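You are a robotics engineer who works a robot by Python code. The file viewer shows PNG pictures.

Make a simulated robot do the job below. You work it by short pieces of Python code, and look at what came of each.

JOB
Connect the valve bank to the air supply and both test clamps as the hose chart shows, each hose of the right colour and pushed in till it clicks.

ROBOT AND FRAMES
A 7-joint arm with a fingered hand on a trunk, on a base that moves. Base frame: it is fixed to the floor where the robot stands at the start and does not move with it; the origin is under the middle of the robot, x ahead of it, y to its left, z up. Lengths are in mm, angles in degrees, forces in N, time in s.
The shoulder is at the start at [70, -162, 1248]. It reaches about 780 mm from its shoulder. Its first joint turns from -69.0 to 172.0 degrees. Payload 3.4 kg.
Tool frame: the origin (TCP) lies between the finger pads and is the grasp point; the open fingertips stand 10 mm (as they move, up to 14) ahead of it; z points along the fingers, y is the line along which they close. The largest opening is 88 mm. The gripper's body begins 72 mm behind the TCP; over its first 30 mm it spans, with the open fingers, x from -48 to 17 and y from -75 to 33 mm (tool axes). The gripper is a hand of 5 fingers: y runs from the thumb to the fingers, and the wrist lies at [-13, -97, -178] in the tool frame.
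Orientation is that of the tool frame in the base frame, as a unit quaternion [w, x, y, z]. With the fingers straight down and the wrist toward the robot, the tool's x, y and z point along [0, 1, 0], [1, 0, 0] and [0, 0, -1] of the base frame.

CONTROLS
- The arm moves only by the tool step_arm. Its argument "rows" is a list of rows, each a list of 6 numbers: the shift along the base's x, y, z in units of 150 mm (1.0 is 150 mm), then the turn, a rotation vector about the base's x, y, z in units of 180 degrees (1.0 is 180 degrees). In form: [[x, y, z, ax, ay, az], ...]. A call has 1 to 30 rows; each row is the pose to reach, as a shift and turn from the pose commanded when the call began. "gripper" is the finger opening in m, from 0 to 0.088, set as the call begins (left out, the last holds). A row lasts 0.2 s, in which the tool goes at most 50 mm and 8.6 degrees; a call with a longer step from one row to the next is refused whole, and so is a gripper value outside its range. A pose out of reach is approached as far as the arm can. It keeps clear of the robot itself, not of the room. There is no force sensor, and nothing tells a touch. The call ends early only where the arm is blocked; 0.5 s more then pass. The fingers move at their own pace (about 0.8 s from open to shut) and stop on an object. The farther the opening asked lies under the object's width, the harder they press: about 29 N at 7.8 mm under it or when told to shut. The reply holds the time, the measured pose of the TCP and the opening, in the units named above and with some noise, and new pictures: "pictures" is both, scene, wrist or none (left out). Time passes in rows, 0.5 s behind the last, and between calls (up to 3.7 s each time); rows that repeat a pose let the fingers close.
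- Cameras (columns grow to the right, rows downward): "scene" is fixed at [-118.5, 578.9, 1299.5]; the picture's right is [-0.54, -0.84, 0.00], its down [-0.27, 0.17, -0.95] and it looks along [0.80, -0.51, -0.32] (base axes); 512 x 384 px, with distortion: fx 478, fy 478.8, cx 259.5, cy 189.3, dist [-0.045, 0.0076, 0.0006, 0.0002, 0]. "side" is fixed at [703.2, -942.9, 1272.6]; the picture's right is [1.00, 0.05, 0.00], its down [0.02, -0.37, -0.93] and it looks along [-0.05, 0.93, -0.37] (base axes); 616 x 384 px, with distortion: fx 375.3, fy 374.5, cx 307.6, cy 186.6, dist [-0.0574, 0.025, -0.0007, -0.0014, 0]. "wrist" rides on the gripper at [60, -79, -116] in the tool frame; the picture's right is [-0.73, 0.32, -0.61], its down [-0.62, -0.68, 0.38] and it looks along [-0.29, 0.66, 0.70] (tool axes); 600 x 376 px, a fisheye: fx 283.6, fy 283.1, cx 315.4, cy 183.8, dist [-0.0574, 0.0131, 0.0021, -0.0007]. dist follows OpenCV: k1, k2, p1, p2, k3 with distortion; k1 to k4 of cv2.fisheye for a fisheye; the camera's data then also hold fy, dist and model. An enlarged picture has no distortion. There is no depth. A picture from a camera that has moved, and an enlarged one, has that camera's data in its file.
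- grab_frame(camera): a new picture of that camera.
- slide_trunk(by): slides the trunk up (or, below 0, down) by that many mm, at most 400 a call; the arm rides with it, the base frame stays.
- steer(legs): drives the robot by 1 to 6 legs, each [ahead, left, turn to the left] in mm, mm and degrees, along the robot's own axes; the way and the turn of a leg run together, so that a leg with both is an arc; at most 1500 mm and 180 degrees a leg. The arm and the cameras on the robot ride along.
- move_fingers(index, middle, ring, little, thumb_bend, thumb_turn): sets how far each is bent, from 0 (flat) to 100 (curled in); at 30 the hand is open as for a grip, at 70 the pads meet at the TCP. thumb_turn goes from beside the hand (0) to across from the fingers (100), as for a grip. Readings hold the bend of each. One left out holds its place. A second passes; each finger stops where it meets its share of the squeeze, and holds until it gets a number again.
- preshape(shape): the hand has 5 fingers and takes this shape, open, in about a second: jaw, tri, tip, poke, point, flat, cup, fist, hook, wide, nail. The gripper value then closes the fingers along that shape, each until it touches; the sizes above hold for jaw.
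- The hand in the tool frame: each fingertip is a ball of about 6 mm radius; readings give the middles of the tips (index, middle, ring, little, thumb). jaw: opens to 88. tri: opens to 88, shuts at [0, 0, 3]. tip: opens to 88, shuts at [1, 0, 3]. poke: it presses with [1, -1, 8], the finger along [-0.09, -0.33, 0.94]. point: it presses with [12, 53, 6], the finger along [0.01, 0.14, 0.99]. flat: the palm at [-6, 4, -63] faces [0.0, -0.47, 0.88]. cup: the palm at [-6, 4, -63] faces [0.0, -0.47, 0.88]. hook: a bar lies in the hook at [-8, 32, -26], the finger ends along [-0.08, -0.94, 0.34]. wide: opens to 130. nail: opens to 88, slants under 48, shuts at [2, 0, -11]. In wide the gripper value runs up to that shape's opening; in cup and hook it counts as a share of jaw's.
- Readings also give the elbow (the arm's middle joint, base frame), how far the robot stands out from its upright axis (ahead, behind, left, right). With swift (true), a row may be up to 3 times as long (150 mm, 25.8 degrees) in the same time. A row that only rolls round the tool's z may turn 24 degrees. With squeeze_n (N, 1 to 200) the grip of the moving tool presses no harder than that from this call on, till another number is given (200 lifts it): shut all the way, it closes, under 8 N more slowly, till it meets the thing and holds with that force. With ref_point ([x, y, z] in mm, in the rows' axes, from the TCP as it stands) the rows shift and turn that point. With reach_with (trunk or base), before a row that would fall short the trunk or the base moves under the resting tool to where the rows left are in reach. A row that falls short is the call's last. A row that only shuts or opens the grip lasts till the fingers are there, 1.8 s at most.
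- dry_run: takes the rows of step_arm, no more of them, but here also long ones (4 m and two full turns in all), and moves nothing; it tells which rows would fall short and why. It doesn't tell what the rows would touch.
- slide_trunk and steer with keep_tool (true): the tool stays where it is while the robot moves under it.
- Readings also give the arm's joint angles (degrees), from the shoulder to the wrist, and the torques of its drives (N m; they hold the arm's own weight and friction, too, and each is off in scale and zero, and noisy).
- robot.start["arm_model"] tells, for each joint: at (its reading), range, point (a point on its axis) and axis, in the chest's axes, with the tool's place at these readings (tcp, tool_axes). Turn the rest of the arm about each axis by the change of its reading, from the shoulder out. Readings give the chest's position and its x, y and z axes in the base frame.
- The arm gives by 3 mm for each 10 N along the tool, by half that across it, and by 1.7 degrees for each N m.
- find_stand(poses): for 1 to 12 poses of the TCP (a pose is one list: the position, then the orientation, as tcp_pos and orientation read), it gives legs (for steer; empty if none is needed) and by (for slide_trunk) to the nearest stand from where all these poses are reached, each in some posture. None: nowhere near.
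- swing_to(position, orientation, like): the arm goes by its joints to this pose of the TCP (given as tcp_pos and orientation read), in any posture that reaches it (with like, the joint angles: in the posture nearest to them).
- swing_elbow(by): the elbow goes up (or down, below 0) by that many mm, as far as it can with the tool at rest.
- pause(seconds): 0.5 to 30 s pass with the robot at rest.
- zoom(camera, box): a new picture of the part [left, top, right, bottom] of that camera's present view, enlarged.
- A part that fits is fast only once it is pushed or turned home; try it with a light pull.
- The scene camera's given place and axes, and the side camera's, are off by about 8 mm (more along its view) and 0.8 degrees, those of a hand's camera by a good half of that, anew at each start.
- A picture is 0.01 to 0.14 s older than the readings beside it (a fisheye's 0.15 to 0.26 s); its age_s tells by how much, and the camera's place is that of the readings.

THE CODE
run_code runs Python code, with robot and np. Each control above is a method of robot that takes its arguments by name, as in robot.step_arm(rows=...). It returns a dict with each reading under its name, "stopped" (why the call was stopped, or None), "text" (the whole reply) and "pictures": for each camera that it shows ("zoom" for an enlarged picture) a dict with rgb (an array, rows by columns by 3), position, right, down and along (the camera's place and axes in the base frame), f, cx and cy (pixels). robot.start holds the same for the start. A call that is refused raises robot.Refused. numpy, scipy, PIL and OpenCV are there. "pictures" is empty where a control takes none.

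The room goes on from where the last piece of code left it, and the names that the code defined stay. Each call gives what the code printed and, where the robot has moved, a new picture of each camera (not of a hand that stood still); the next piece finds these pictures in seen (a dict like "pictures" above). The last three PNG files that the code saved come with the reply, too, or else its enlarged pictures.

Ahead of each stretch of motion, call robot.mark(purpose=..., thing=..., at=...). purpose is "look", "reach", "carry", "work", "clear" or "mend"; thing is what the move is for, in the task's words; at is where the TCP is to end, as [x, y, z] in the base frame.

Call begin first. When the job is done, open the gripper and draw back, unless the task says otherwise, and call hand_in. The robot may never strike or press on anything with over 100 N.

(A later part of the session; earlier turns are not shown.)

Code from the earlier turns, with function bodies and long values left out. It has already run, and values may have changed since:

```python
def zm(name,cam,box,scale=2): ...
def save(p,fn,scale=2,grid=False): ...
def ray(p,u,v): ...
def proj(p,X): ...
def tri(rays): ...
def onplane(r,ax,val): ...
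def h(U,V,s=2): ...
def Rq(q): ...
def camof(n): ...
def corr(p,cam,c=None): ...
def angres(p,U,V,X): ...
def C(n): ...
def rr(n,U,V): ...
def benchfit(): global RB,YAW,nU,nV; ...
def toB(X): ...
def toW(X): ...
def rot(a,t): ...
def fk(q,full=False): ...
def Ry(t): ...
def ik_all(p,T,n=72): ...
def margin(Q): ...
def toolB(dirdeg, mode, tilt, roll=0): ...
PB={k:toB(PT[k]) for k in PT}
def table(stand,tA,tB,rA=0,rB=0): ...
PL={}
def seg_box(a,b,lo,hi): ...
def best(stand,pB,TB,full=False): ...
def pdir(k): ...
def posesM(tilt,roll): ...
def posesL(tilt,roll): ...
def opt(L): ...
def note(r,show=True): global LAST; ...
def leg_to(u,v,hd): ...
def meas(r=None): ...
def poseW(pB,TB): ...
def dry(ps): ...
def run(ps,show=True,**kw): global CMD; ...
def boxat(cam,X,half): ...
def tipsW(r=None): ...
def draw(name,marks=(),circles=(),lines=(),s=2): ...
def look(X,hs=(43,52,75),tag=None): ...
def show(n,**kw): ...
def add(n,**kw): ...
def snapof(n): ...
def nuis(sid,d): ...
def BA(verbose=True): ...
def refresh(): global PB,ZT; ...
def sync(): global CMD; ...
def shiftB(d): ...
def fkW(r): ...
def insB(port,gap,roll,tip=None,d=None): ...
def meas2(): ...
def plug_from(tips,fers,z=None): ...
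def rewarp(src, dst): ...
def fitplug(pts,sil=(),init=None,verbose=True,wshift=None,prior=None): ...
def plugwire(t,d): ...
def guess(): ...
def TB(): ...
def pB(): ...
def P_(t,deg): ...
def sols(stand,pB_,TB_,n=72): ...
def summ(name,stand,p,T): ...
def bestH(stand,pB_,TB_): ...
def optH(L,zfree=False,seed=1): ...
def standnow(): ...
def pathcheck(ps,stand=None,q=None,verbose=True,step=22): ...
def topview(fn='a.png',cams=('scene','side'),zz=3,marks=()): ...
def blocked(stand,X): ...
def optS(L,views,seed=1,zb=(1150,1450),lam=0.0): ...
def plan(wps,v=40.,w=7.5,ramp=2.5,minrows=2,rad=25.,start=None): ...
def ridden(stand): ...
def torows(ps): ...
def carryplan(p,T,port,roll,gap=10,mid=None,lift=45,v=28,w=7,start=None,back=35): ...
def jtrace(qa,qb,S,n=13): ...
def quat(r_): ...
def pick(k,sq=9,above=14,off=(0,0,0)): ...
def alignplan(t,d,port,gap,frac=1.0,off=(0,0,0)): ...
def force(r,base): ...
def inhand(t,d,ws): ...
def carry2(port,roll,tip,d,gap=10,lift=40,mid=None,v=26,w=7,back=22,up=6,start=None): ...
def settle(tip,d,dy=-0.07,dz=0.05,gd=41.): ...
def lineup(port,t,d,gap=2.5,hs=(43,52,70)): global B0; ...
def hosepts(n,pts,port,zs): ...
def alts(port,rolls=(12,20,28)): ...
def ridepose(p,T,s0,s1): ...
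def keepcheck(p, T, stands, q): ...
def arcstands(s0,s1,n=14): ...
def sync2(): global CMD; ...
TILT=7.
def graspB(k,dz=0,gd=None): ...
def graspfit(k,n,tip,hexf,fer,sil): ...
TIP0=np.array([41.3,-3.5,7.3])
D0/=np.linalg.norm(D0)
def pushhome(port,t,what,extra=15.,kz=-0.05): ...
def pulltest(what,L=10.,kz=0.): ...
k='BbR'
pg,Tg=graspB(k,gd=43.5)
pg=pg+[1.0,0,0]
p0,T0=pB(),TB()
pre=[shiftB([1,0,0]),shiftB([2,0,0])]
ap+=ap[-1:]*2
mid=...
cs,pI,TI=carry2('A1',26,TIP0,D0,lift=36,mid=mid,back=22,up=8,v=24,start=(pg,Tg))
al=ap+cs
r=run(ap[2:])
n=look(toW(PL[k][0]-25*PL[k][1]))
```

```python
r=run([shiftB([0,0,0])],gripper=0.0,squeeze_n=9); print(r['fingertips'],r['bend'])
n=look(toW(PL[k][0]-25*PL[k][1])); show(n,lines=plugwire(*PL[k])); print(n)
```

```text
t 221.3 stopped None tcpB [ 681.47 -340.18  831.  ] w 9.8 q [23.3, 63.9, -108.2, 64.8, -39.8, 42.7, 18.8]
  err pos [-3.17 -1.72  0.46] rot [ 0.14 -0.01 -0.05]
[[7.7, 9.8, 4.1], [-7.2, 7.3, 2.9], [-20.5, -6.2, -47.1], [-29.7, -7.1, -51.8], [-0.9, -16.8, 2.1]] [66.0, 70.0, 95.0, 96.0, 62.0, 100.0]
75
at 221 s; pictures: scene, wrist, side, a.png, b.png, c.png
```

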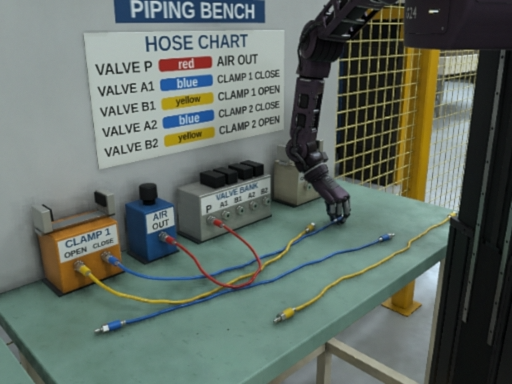

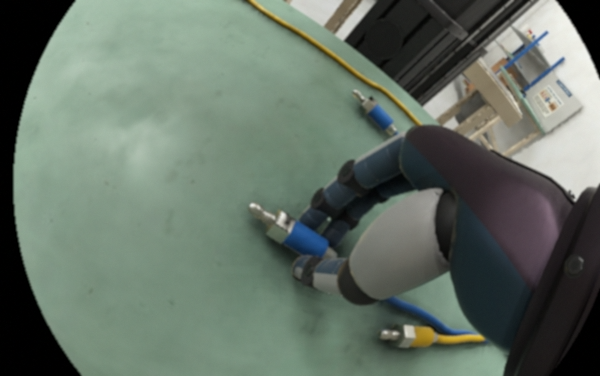

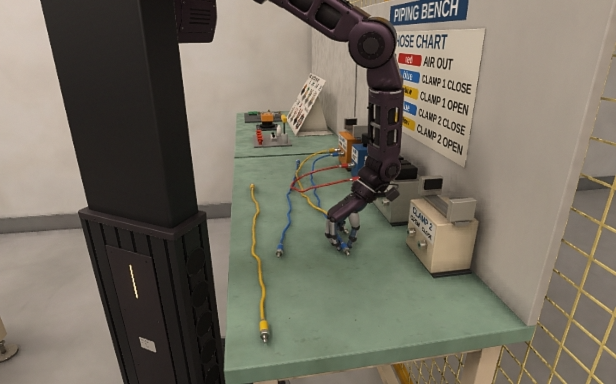

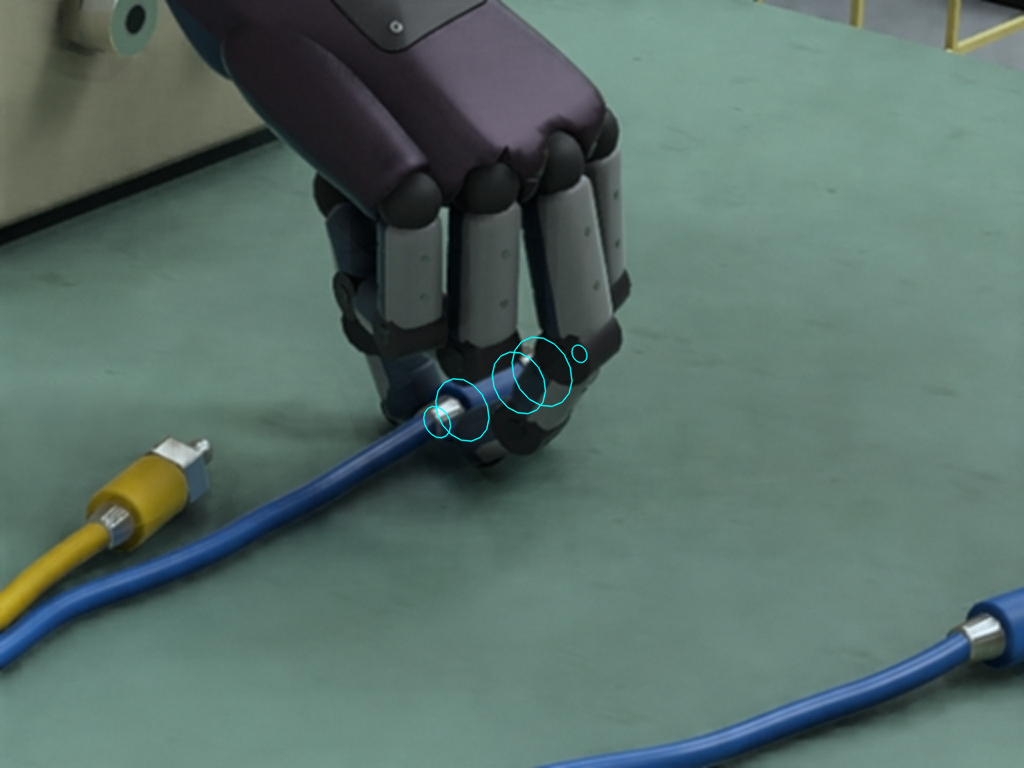

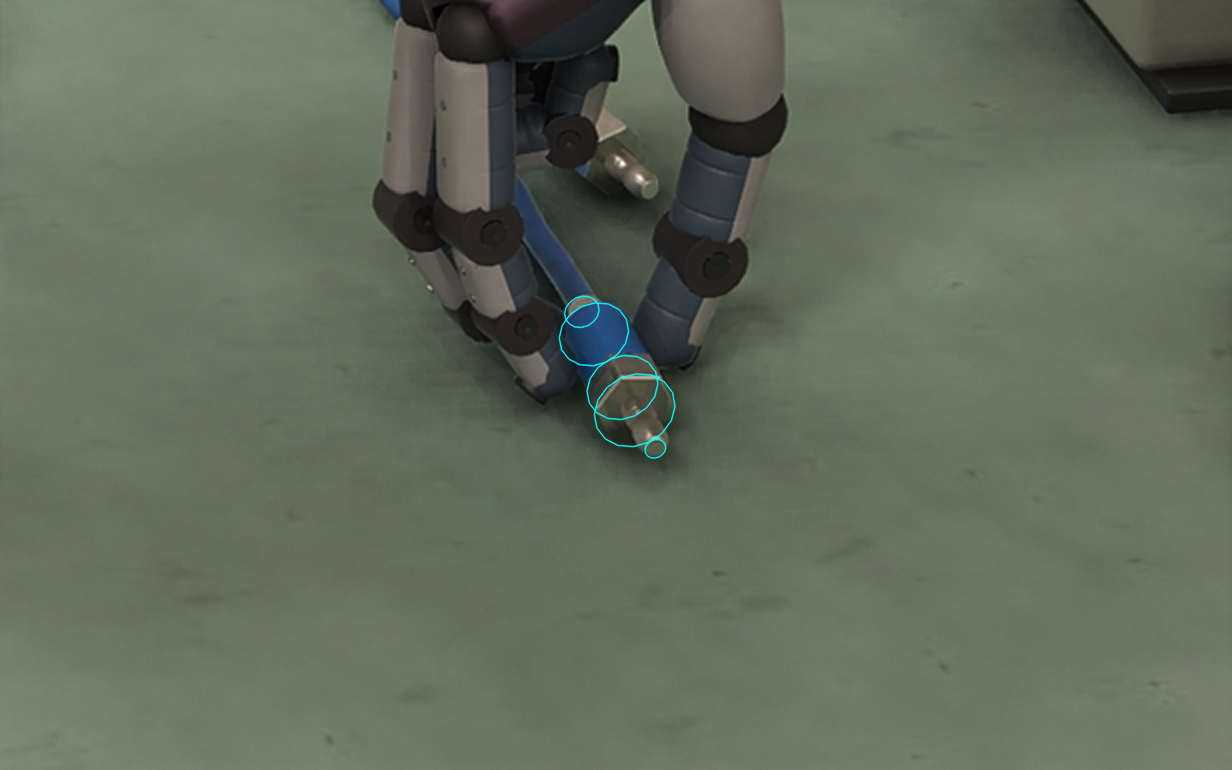

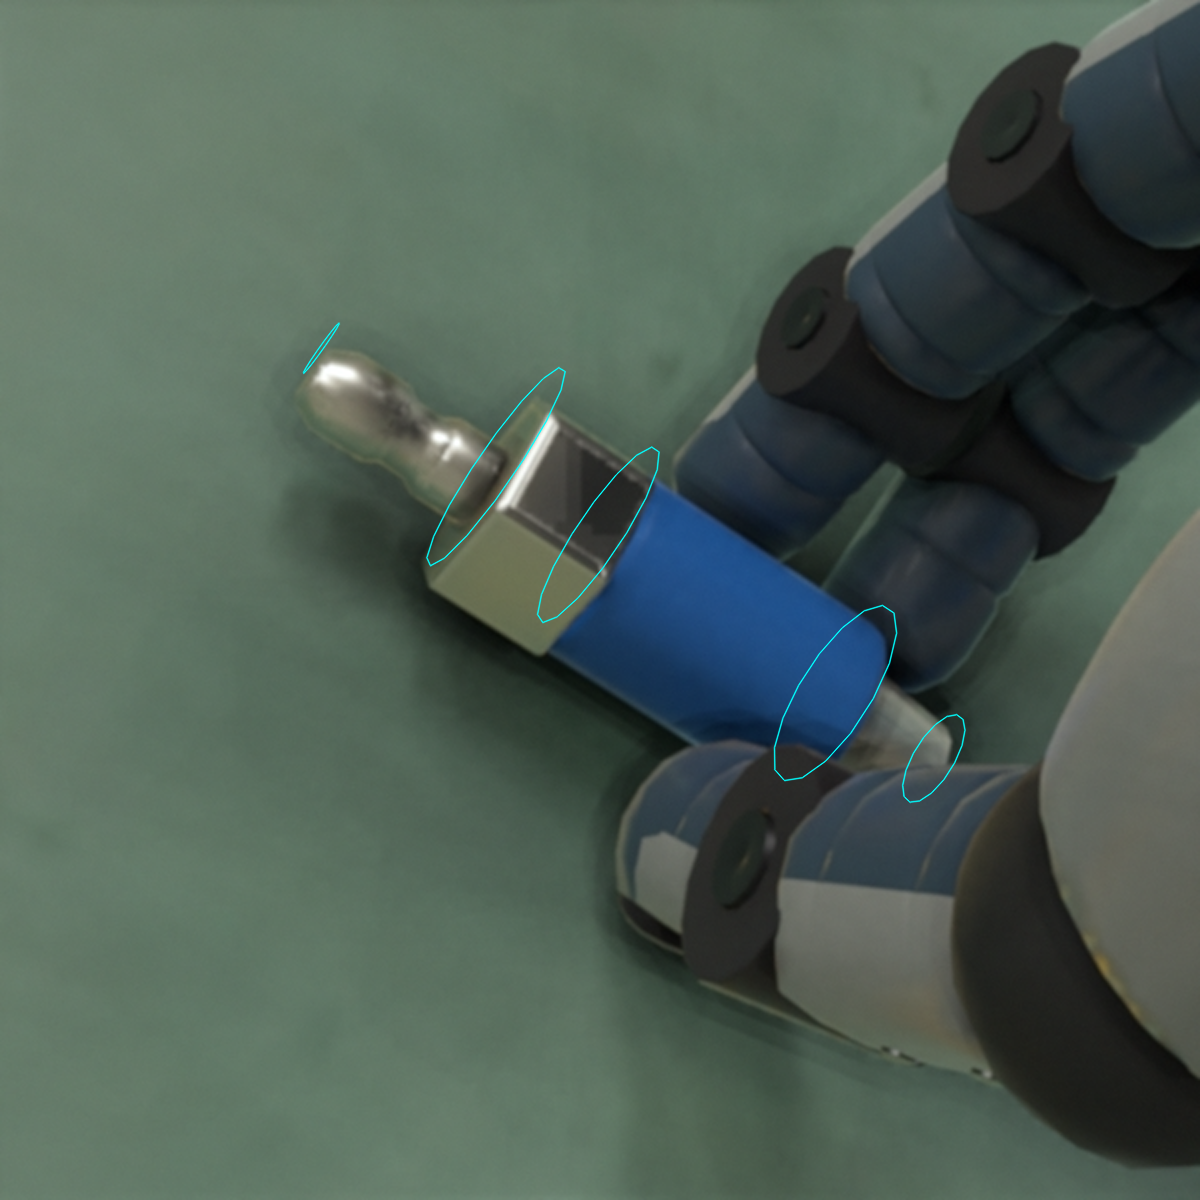

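```python
cs,pI,TI=carry2('A1',26,TIP0,D0,lift=36,mid=mid,back=22,up=8,v=24)
robot.mark(purpose='carry',thing='blue hose plug to valve A1',at=[float(x) for x in cs[-1][0]])
r=run(cs); print(r['fingertips'],r['joint torques'])
n=look(meas()[0]+toW(np.array([25,0,0.])),hs=(43,52,70)); show(n,marks=[toW(PB['A1'])]); print(n)
```

```text
t 225.9 stopped None tcpB [762.52 -92.39 879.3 ] w 8.5 q [59.2, 54.8, -123.2, 90.2, -119.8, 47.0, 30.7]
  err pos [-1.59 -1.09  1.61] rot [ 0.16 -0.24  0.06]
[[6.7, 7.7, 3.8], [-7.2, 7.3, 2.9], [-21.3, -5.1, -54.1], [-30.6, -5.3, -58.2], [-0.2, -11.2, 1.7]] [8.11, 3.97, 3.12, 1.2, -0.08, 0.09, 0.05]
76
at 226 s; pictures: scene, wrist, side, a.png, b.png, c.png
```

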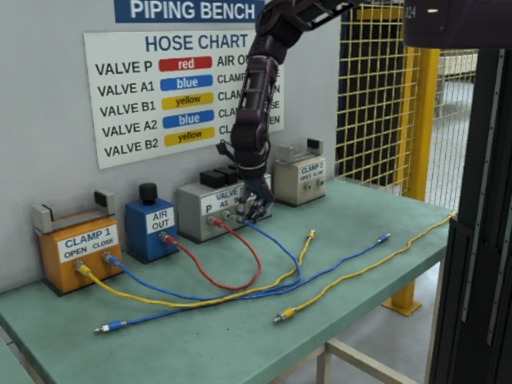

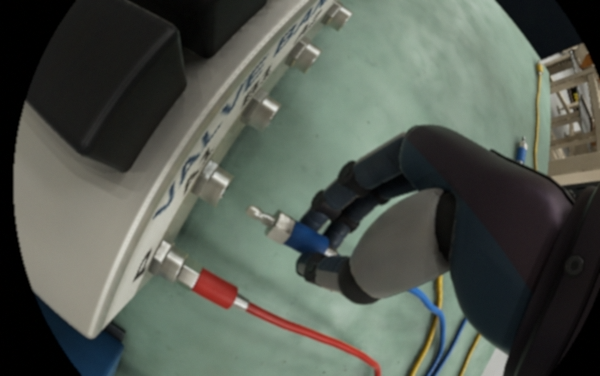

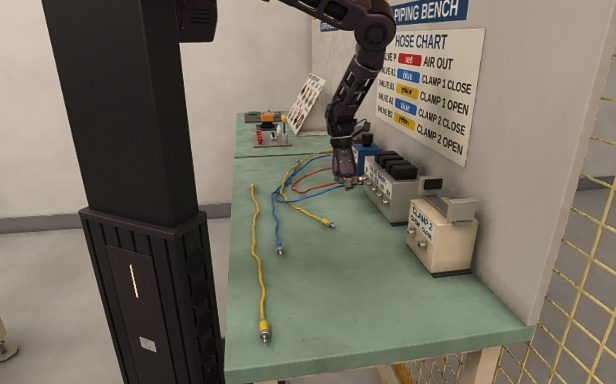

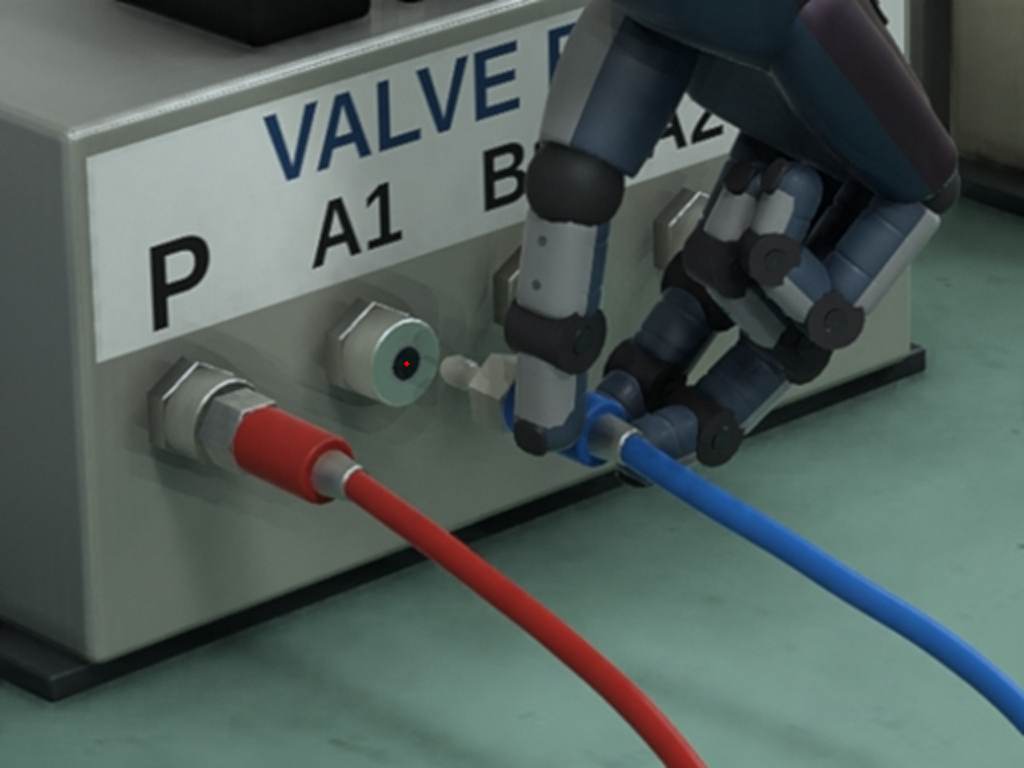

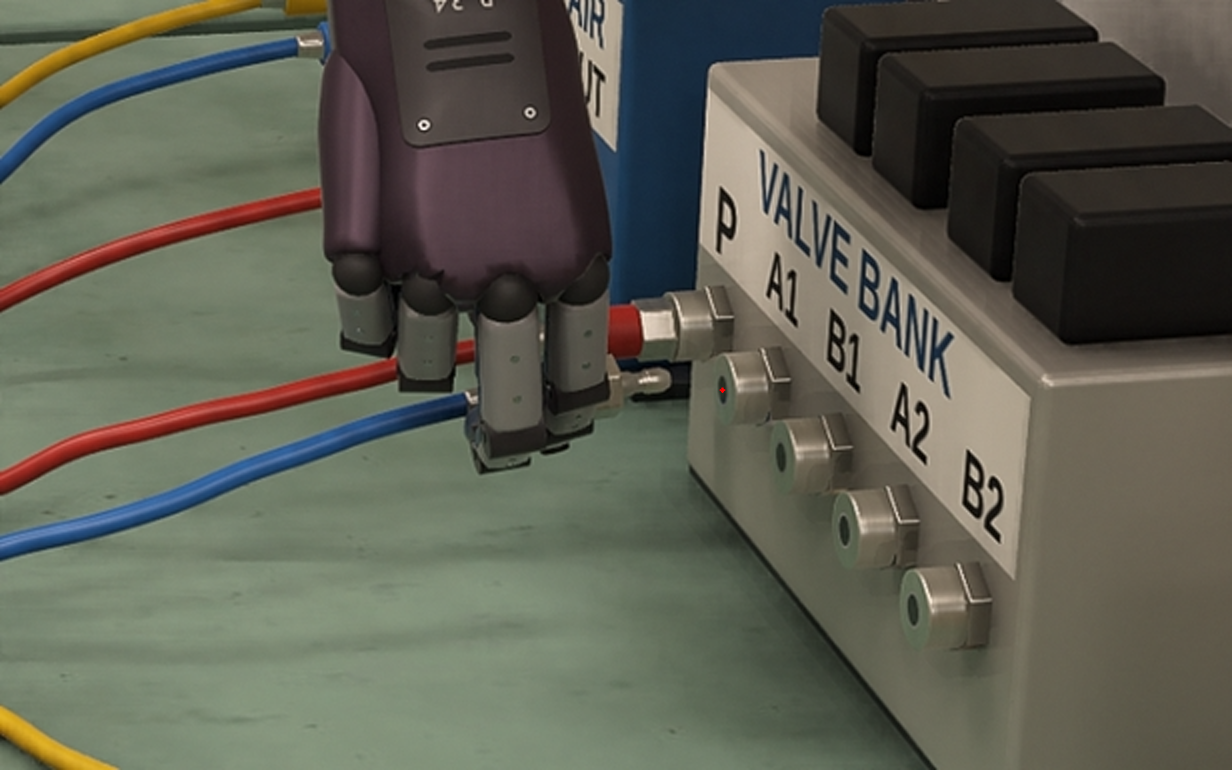

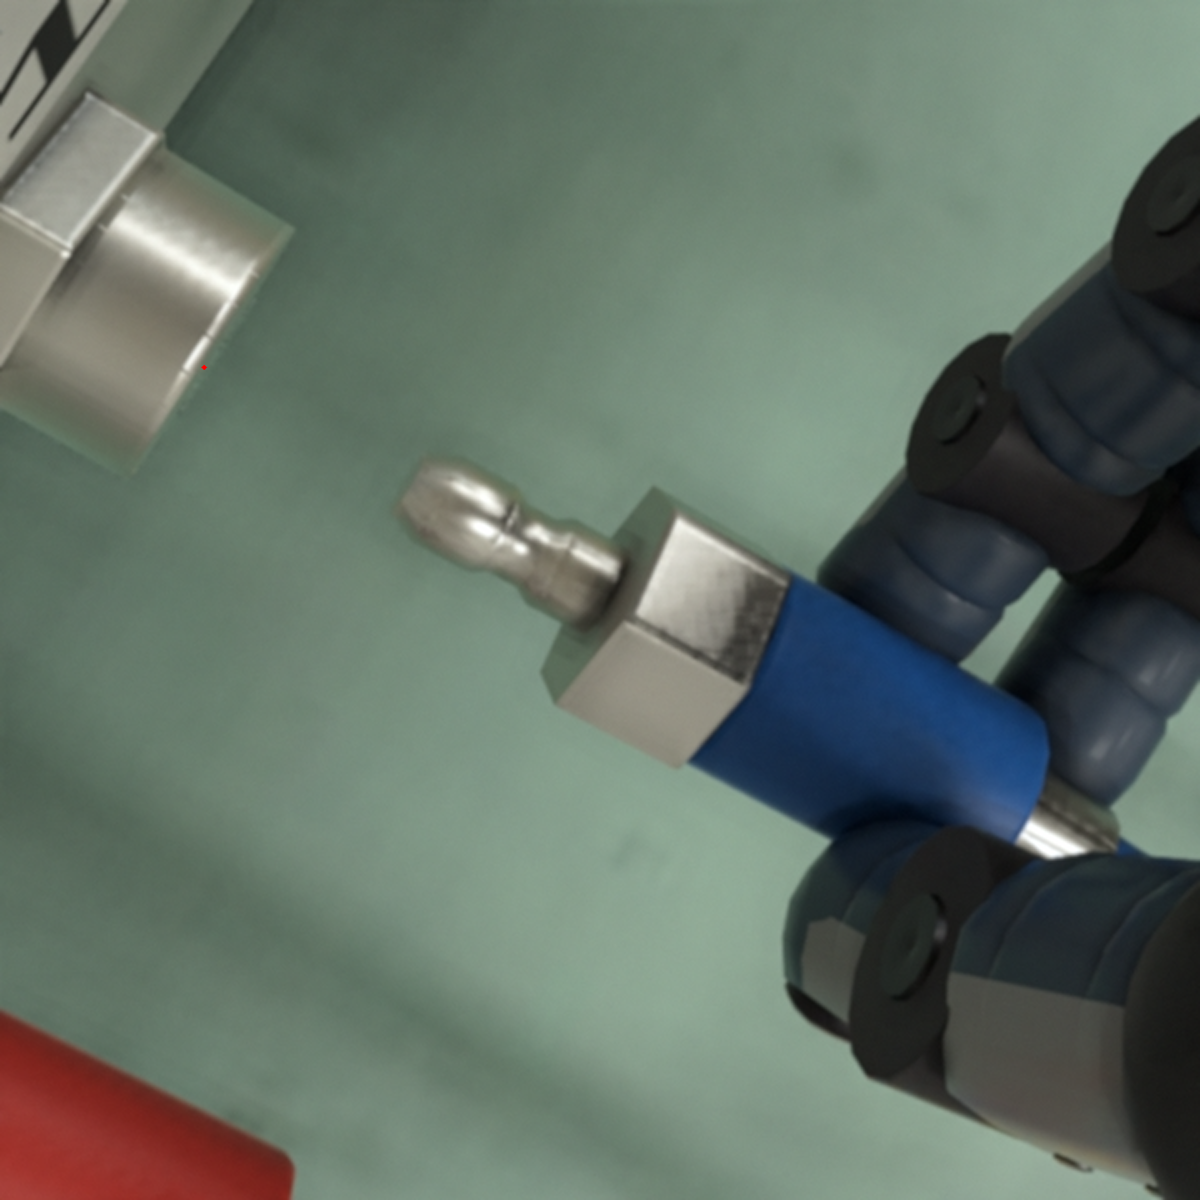

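```python
def fitat(n,port,wm,wt,wh,sil,ct=None,cf=None,st=None,sh=None,gap=10,extra=()):
    pts=[(f'w{n}',*wm,port)]
    if wt: pts.append((f'w{n}',*wt,0))
    if wh: pts.append((f'w{n}',*wh,14))
    if ct: pts.append((f'c{n}',*ct,0))
    if cf: pts.append((f'c{n}',*cf,52))
    if st: pts.append((f's{n}',*st,0))
    if sh: pts.append((f's{n}',*sh,14))
    pts+=list(extra)
    t,d,ws=fitplug(pts,sil=[(f'w{n}',*x) for x in sil],init=(PB[port]-[gap,0,0],np.array([1.,0,0])))
    print('tip-port',t-PB[port],'inhand',inhand(t,d,ws))
    show(n,lines=plugwire(t,d)); return t,d,ws
t,d,ws=fitat(76,'A1',(214,353),(410,483),(598,583),[(810,582),(1020,700),(710,772),(810,826)],ct=(447,366),cf=(629,444),st=(670,379),sh=(622,385))
```

```text
tip [803.2 -88.4 879.6] yaw,pitch [1.51 2.47] wshift [0.46 0.96 0.77] sd [0.18 0.23 0.24 0.35 0.53] maxres 3.3
tip-port [-12.91   0.64   3.35] inhand (array([39.78, -4.94,  6.31]), array([ 0.99, -0.09,  0.1 ]))
at 226 s; pictures: a.png, b.png, c.png
```

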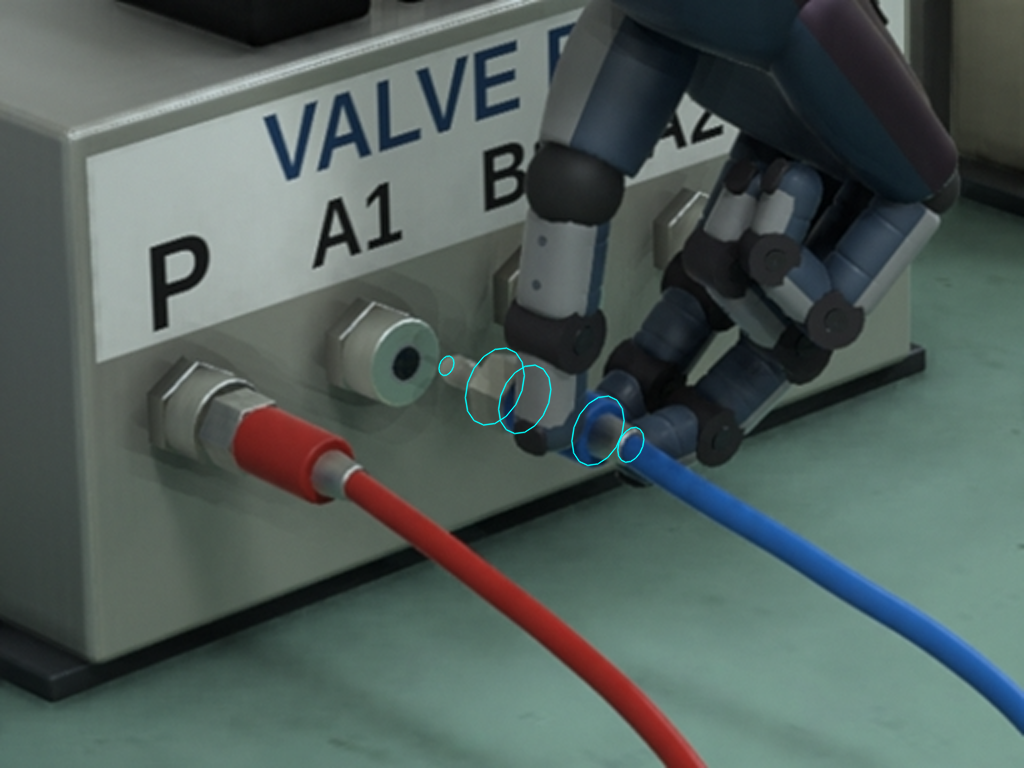

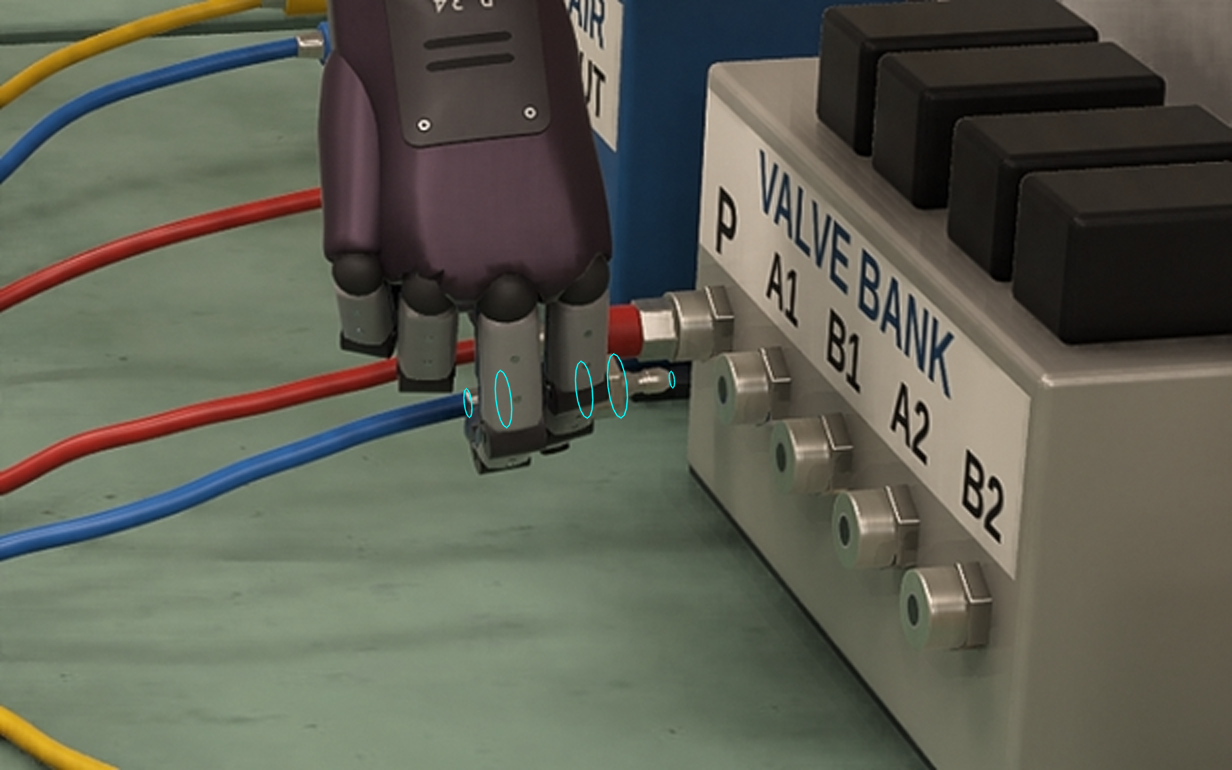

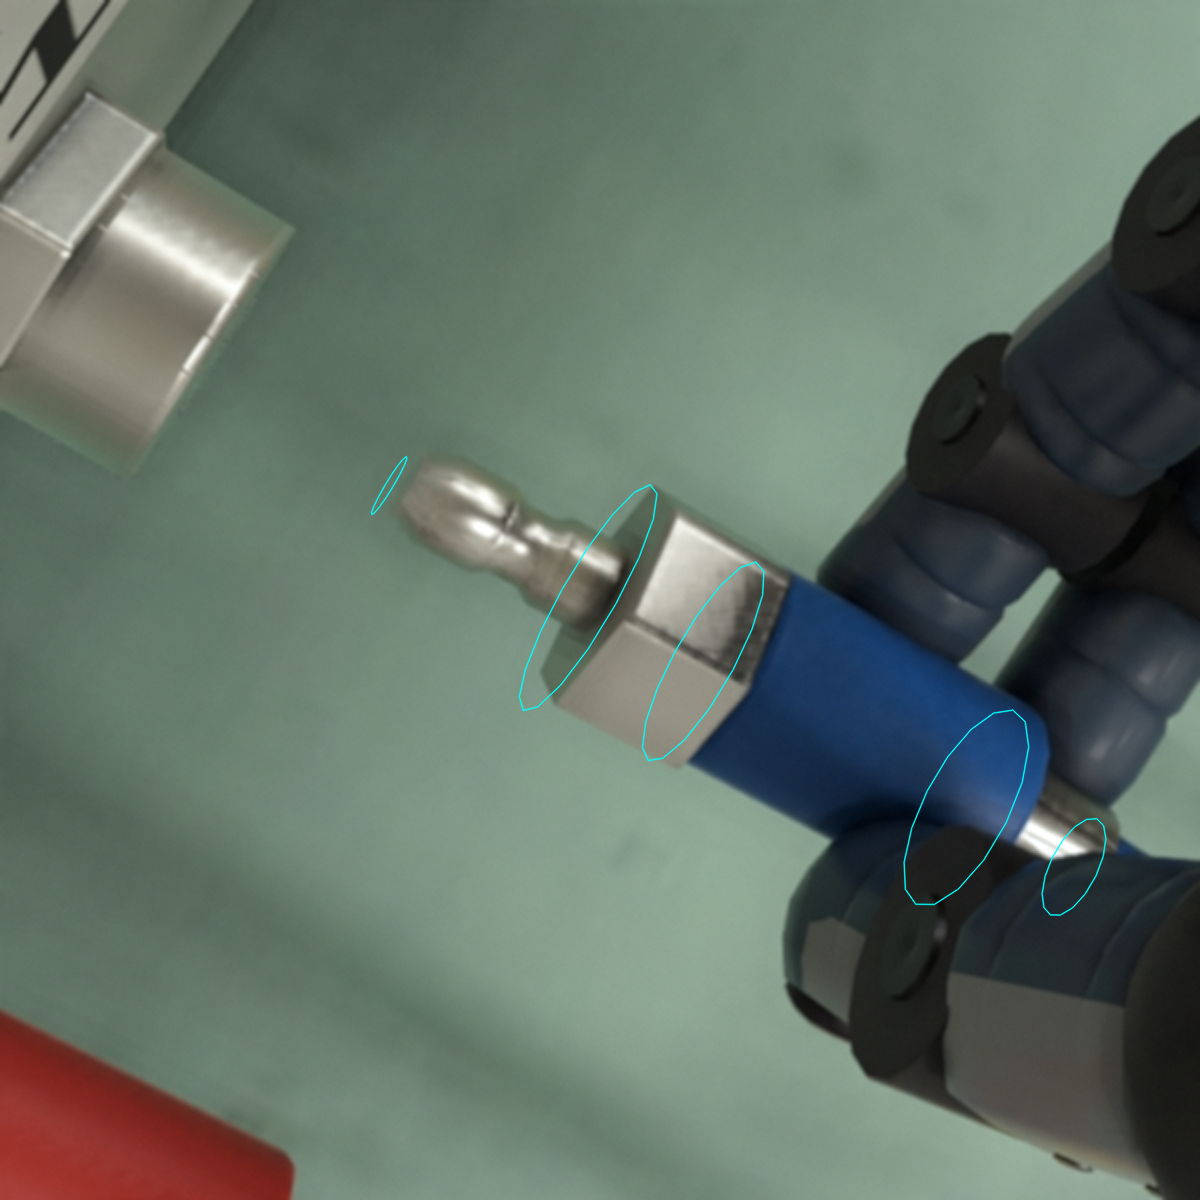

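```python
lineup('A1',t,d)
```

```text
[10.3   0.39 -1.66]
t 227.2 stopped None tcpB [776.29 -91.78 876.8 ] w 8.5 q [59.3, 55.0, -122.6, 85.9, -111.9, 44.8, 22.7]
  err pos [ 1.88 -0.87  0.77] rot [ 0.1  -0.13  0.25]
[[6.7, 7.7, 3.8], [-7.2, 7.3, 2.9], [-21.3, -5.1, -54.1], [-30.6, -5.3, -58.2], [-0.2, -11.2, 1.7]] [8.38, 3.53, 3.25, 0.79, -0.05, 0.08, 0.06]
77
at 227 s; pictures: scene, wrist, side, a.png, b.png, c.png
```

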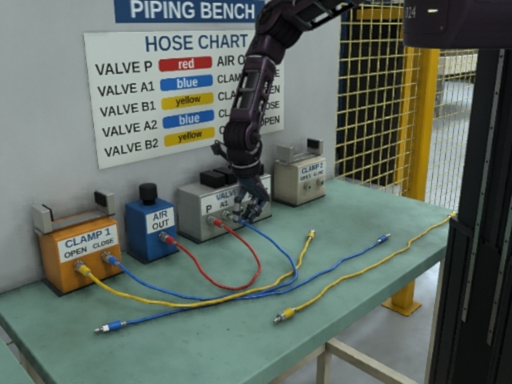

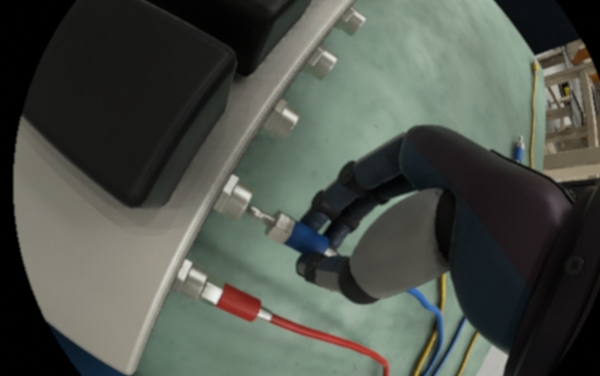

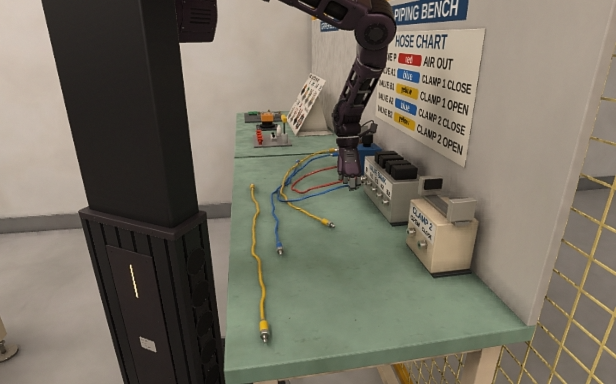

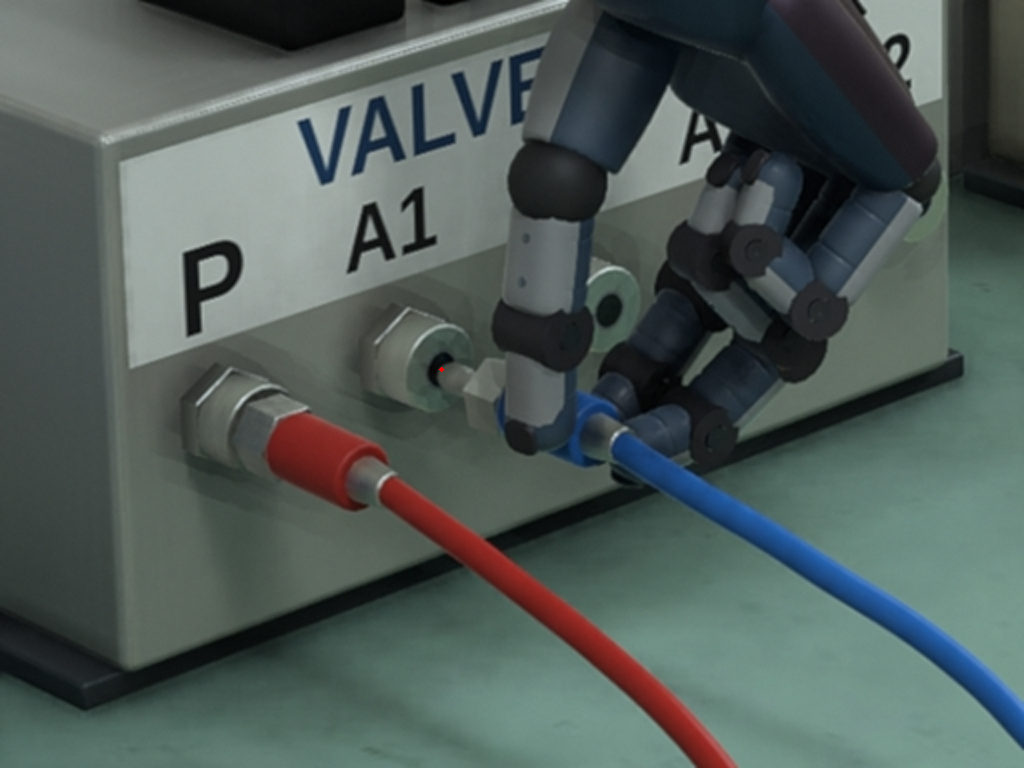

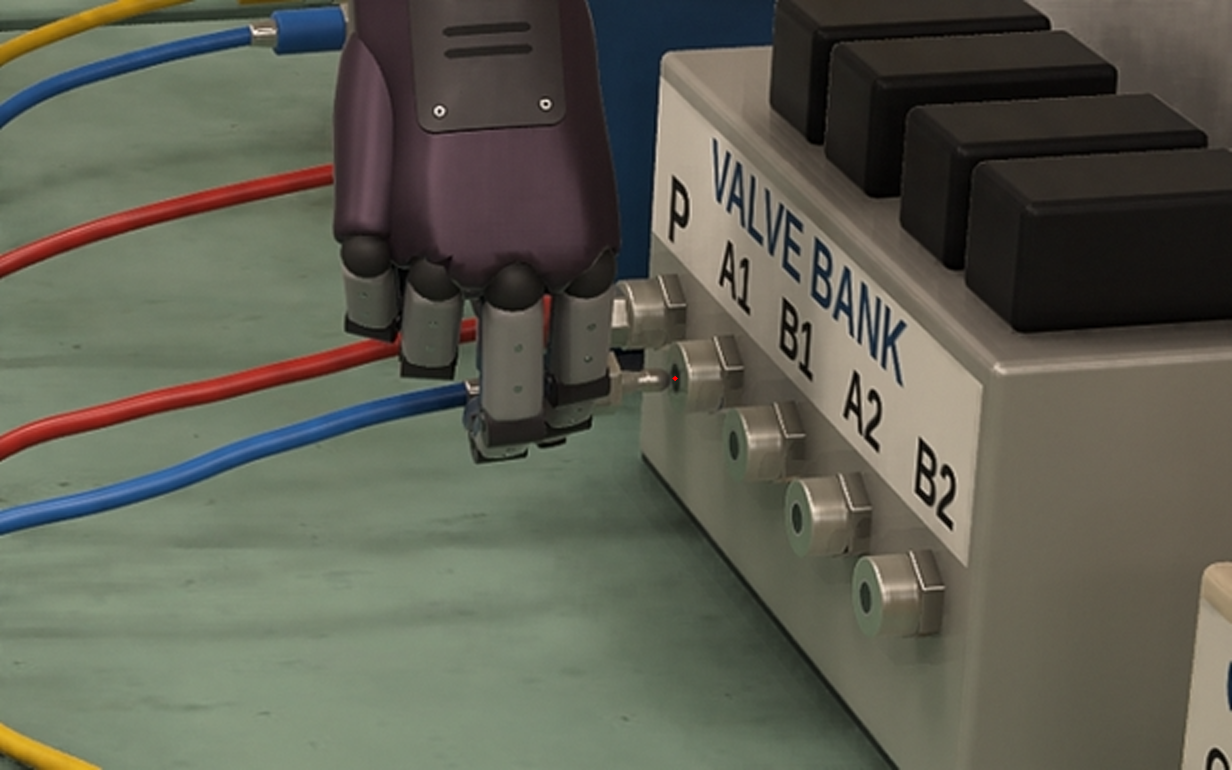

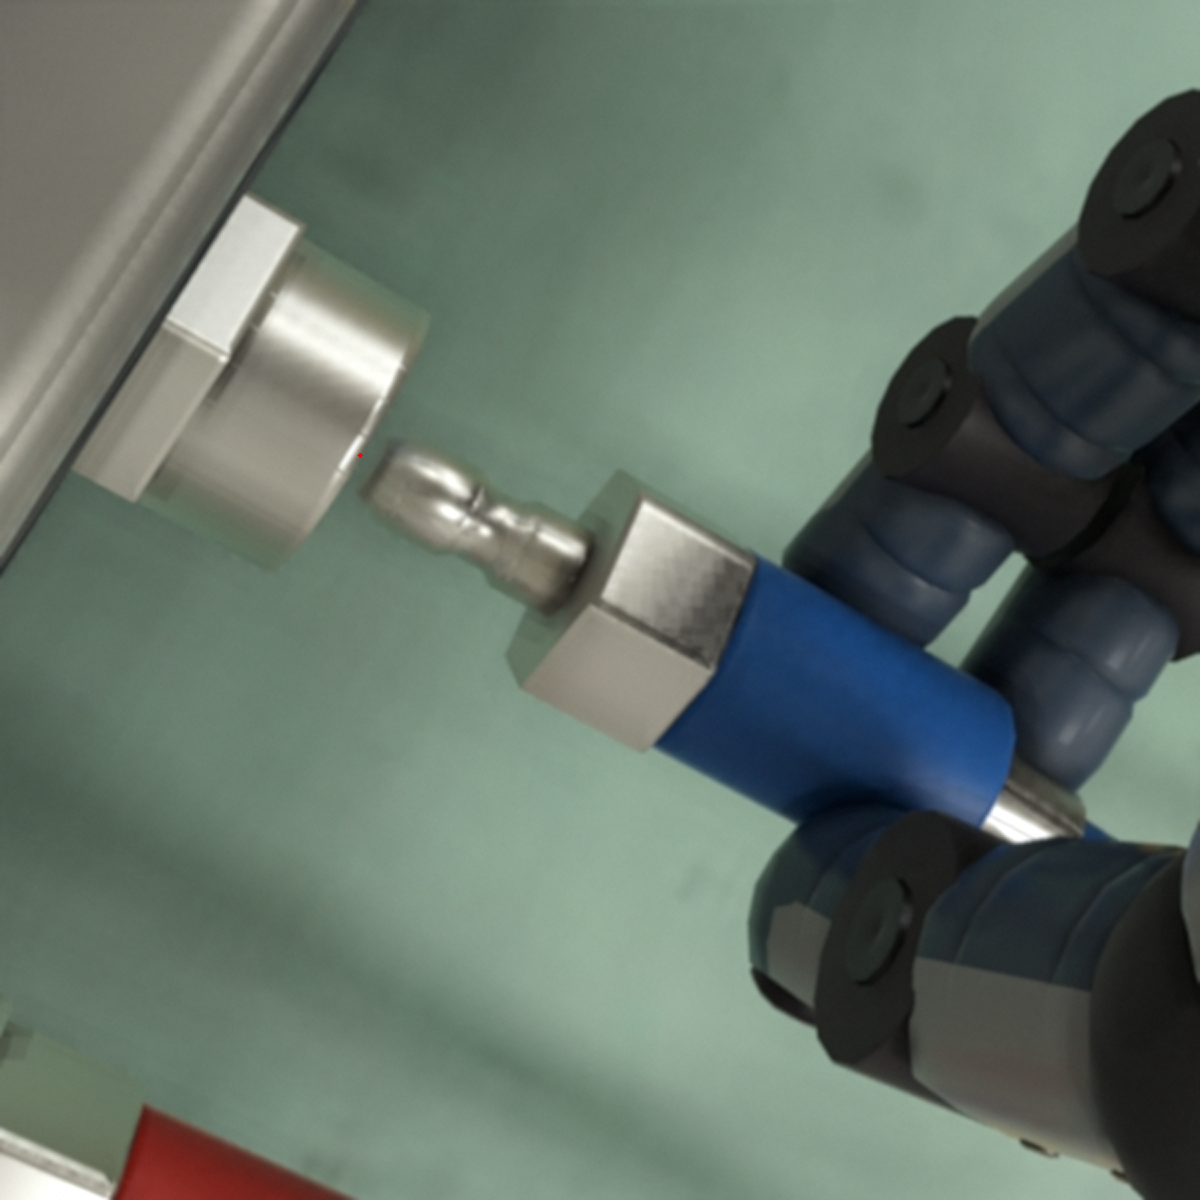

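```python
t,d,ws=fitat(77,'A1',(350,441),(376,467),(564,566),[(776,566),(990,686),(676,757),(776,809)],ct=(445,372),cf=(620,444),st=(671,379),sh=(622,380),gap=2)
```

```text
tip [815.23 -88.85 876.22] yaw,pitch [0.11 0.67] wshift [-0.17  0.37  1.42] sd [0.18 0.23 0.24 0.34 0.52] maxres 3.6
tip-port [-0.88  0.19 -0.04] inhand (array([39.18, -5.14,  6.35]), array([ 0.99, -0.09,  0.08]))
at 227 s; pictures: a.png, b.png, c.png
```

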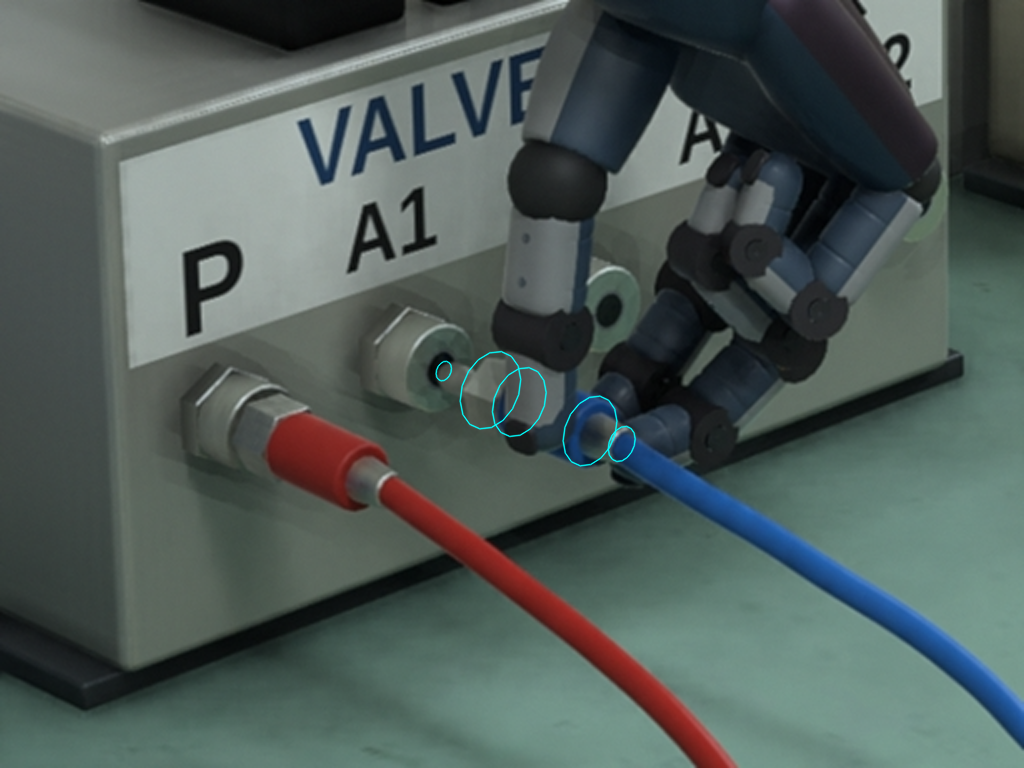

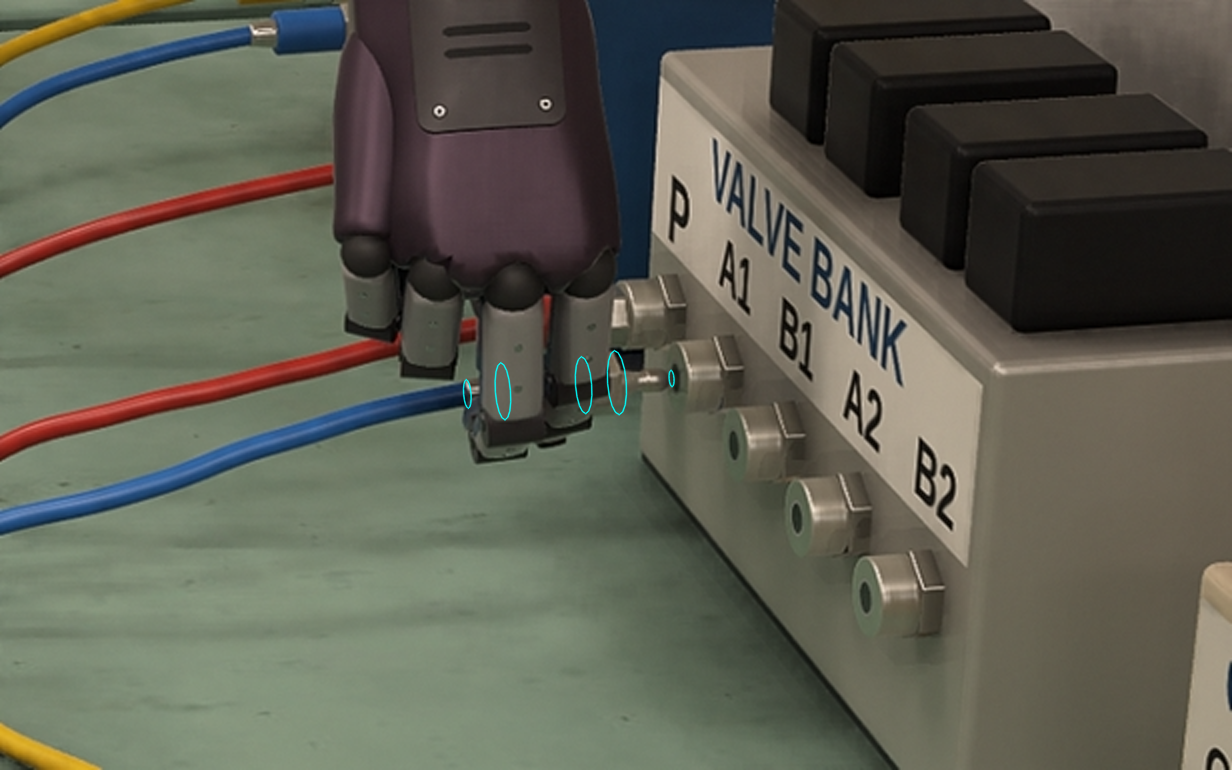

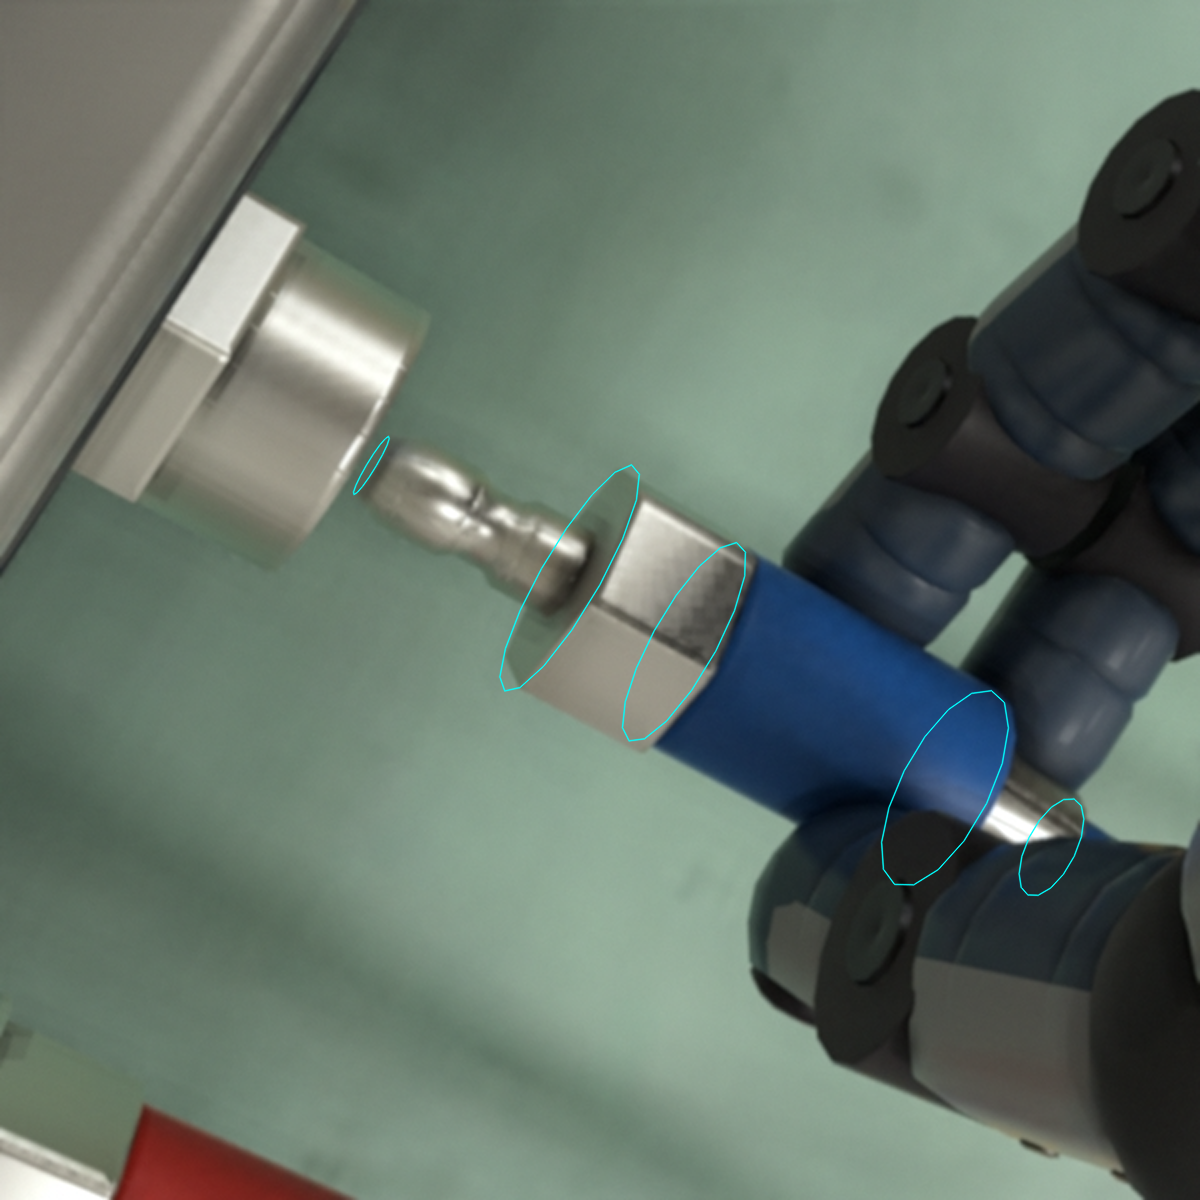

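```python
pushhome('A1',t,'push the blue hose plug into valve A1 till it clicks',extra=20.)
```

```text
t 228.5 stopped None tcpB [778.86 -90.82 876.2 ] w 8.5 q [59.4, 55.1, -122.4, 85.0, -110.9, 44.6, 21.3]
  err pos [-1.43  0.28  0.13] rot [ 0.1  -0.13  0.25]
[[6.7, 7.7, 3.8], [-7.2, 7.3, 2.9], [-21.3, -5.1, -54.1], [-30.6, -5.3, -58.2], [-0.2, -11.2, 1.7]] [9.02, 4.5, 3.4, 0.22, -0.12, 0.0, 0.01] [ 1.56  4.29 -1.79]
t 230.6 stopped None tcpB [793.73 -93.53 874.5 ] w 8.6 q [59.1, 55.0, -121.7, 80.8, -106.3, 43.7, 14.9]
  err pos [-6.56 -2.43 -0.57] rot [-0.05  0.35  0.35]
[[6.7, 7.7, 3.8], [-7.9, 8.2, 3.0], [-21.3, -5.1, -54.1], [-30.6, -5.3, -58.2], [-3.4, -12.1, 1.9]] [12.82, 8.06, 4.36, -5.13, -1.77, 0.19, 0.32] [ 17.22  46.58 -18.65]
78
at 231 s; pictures: scene, wrist, side, a.png, b.png, c.png
```

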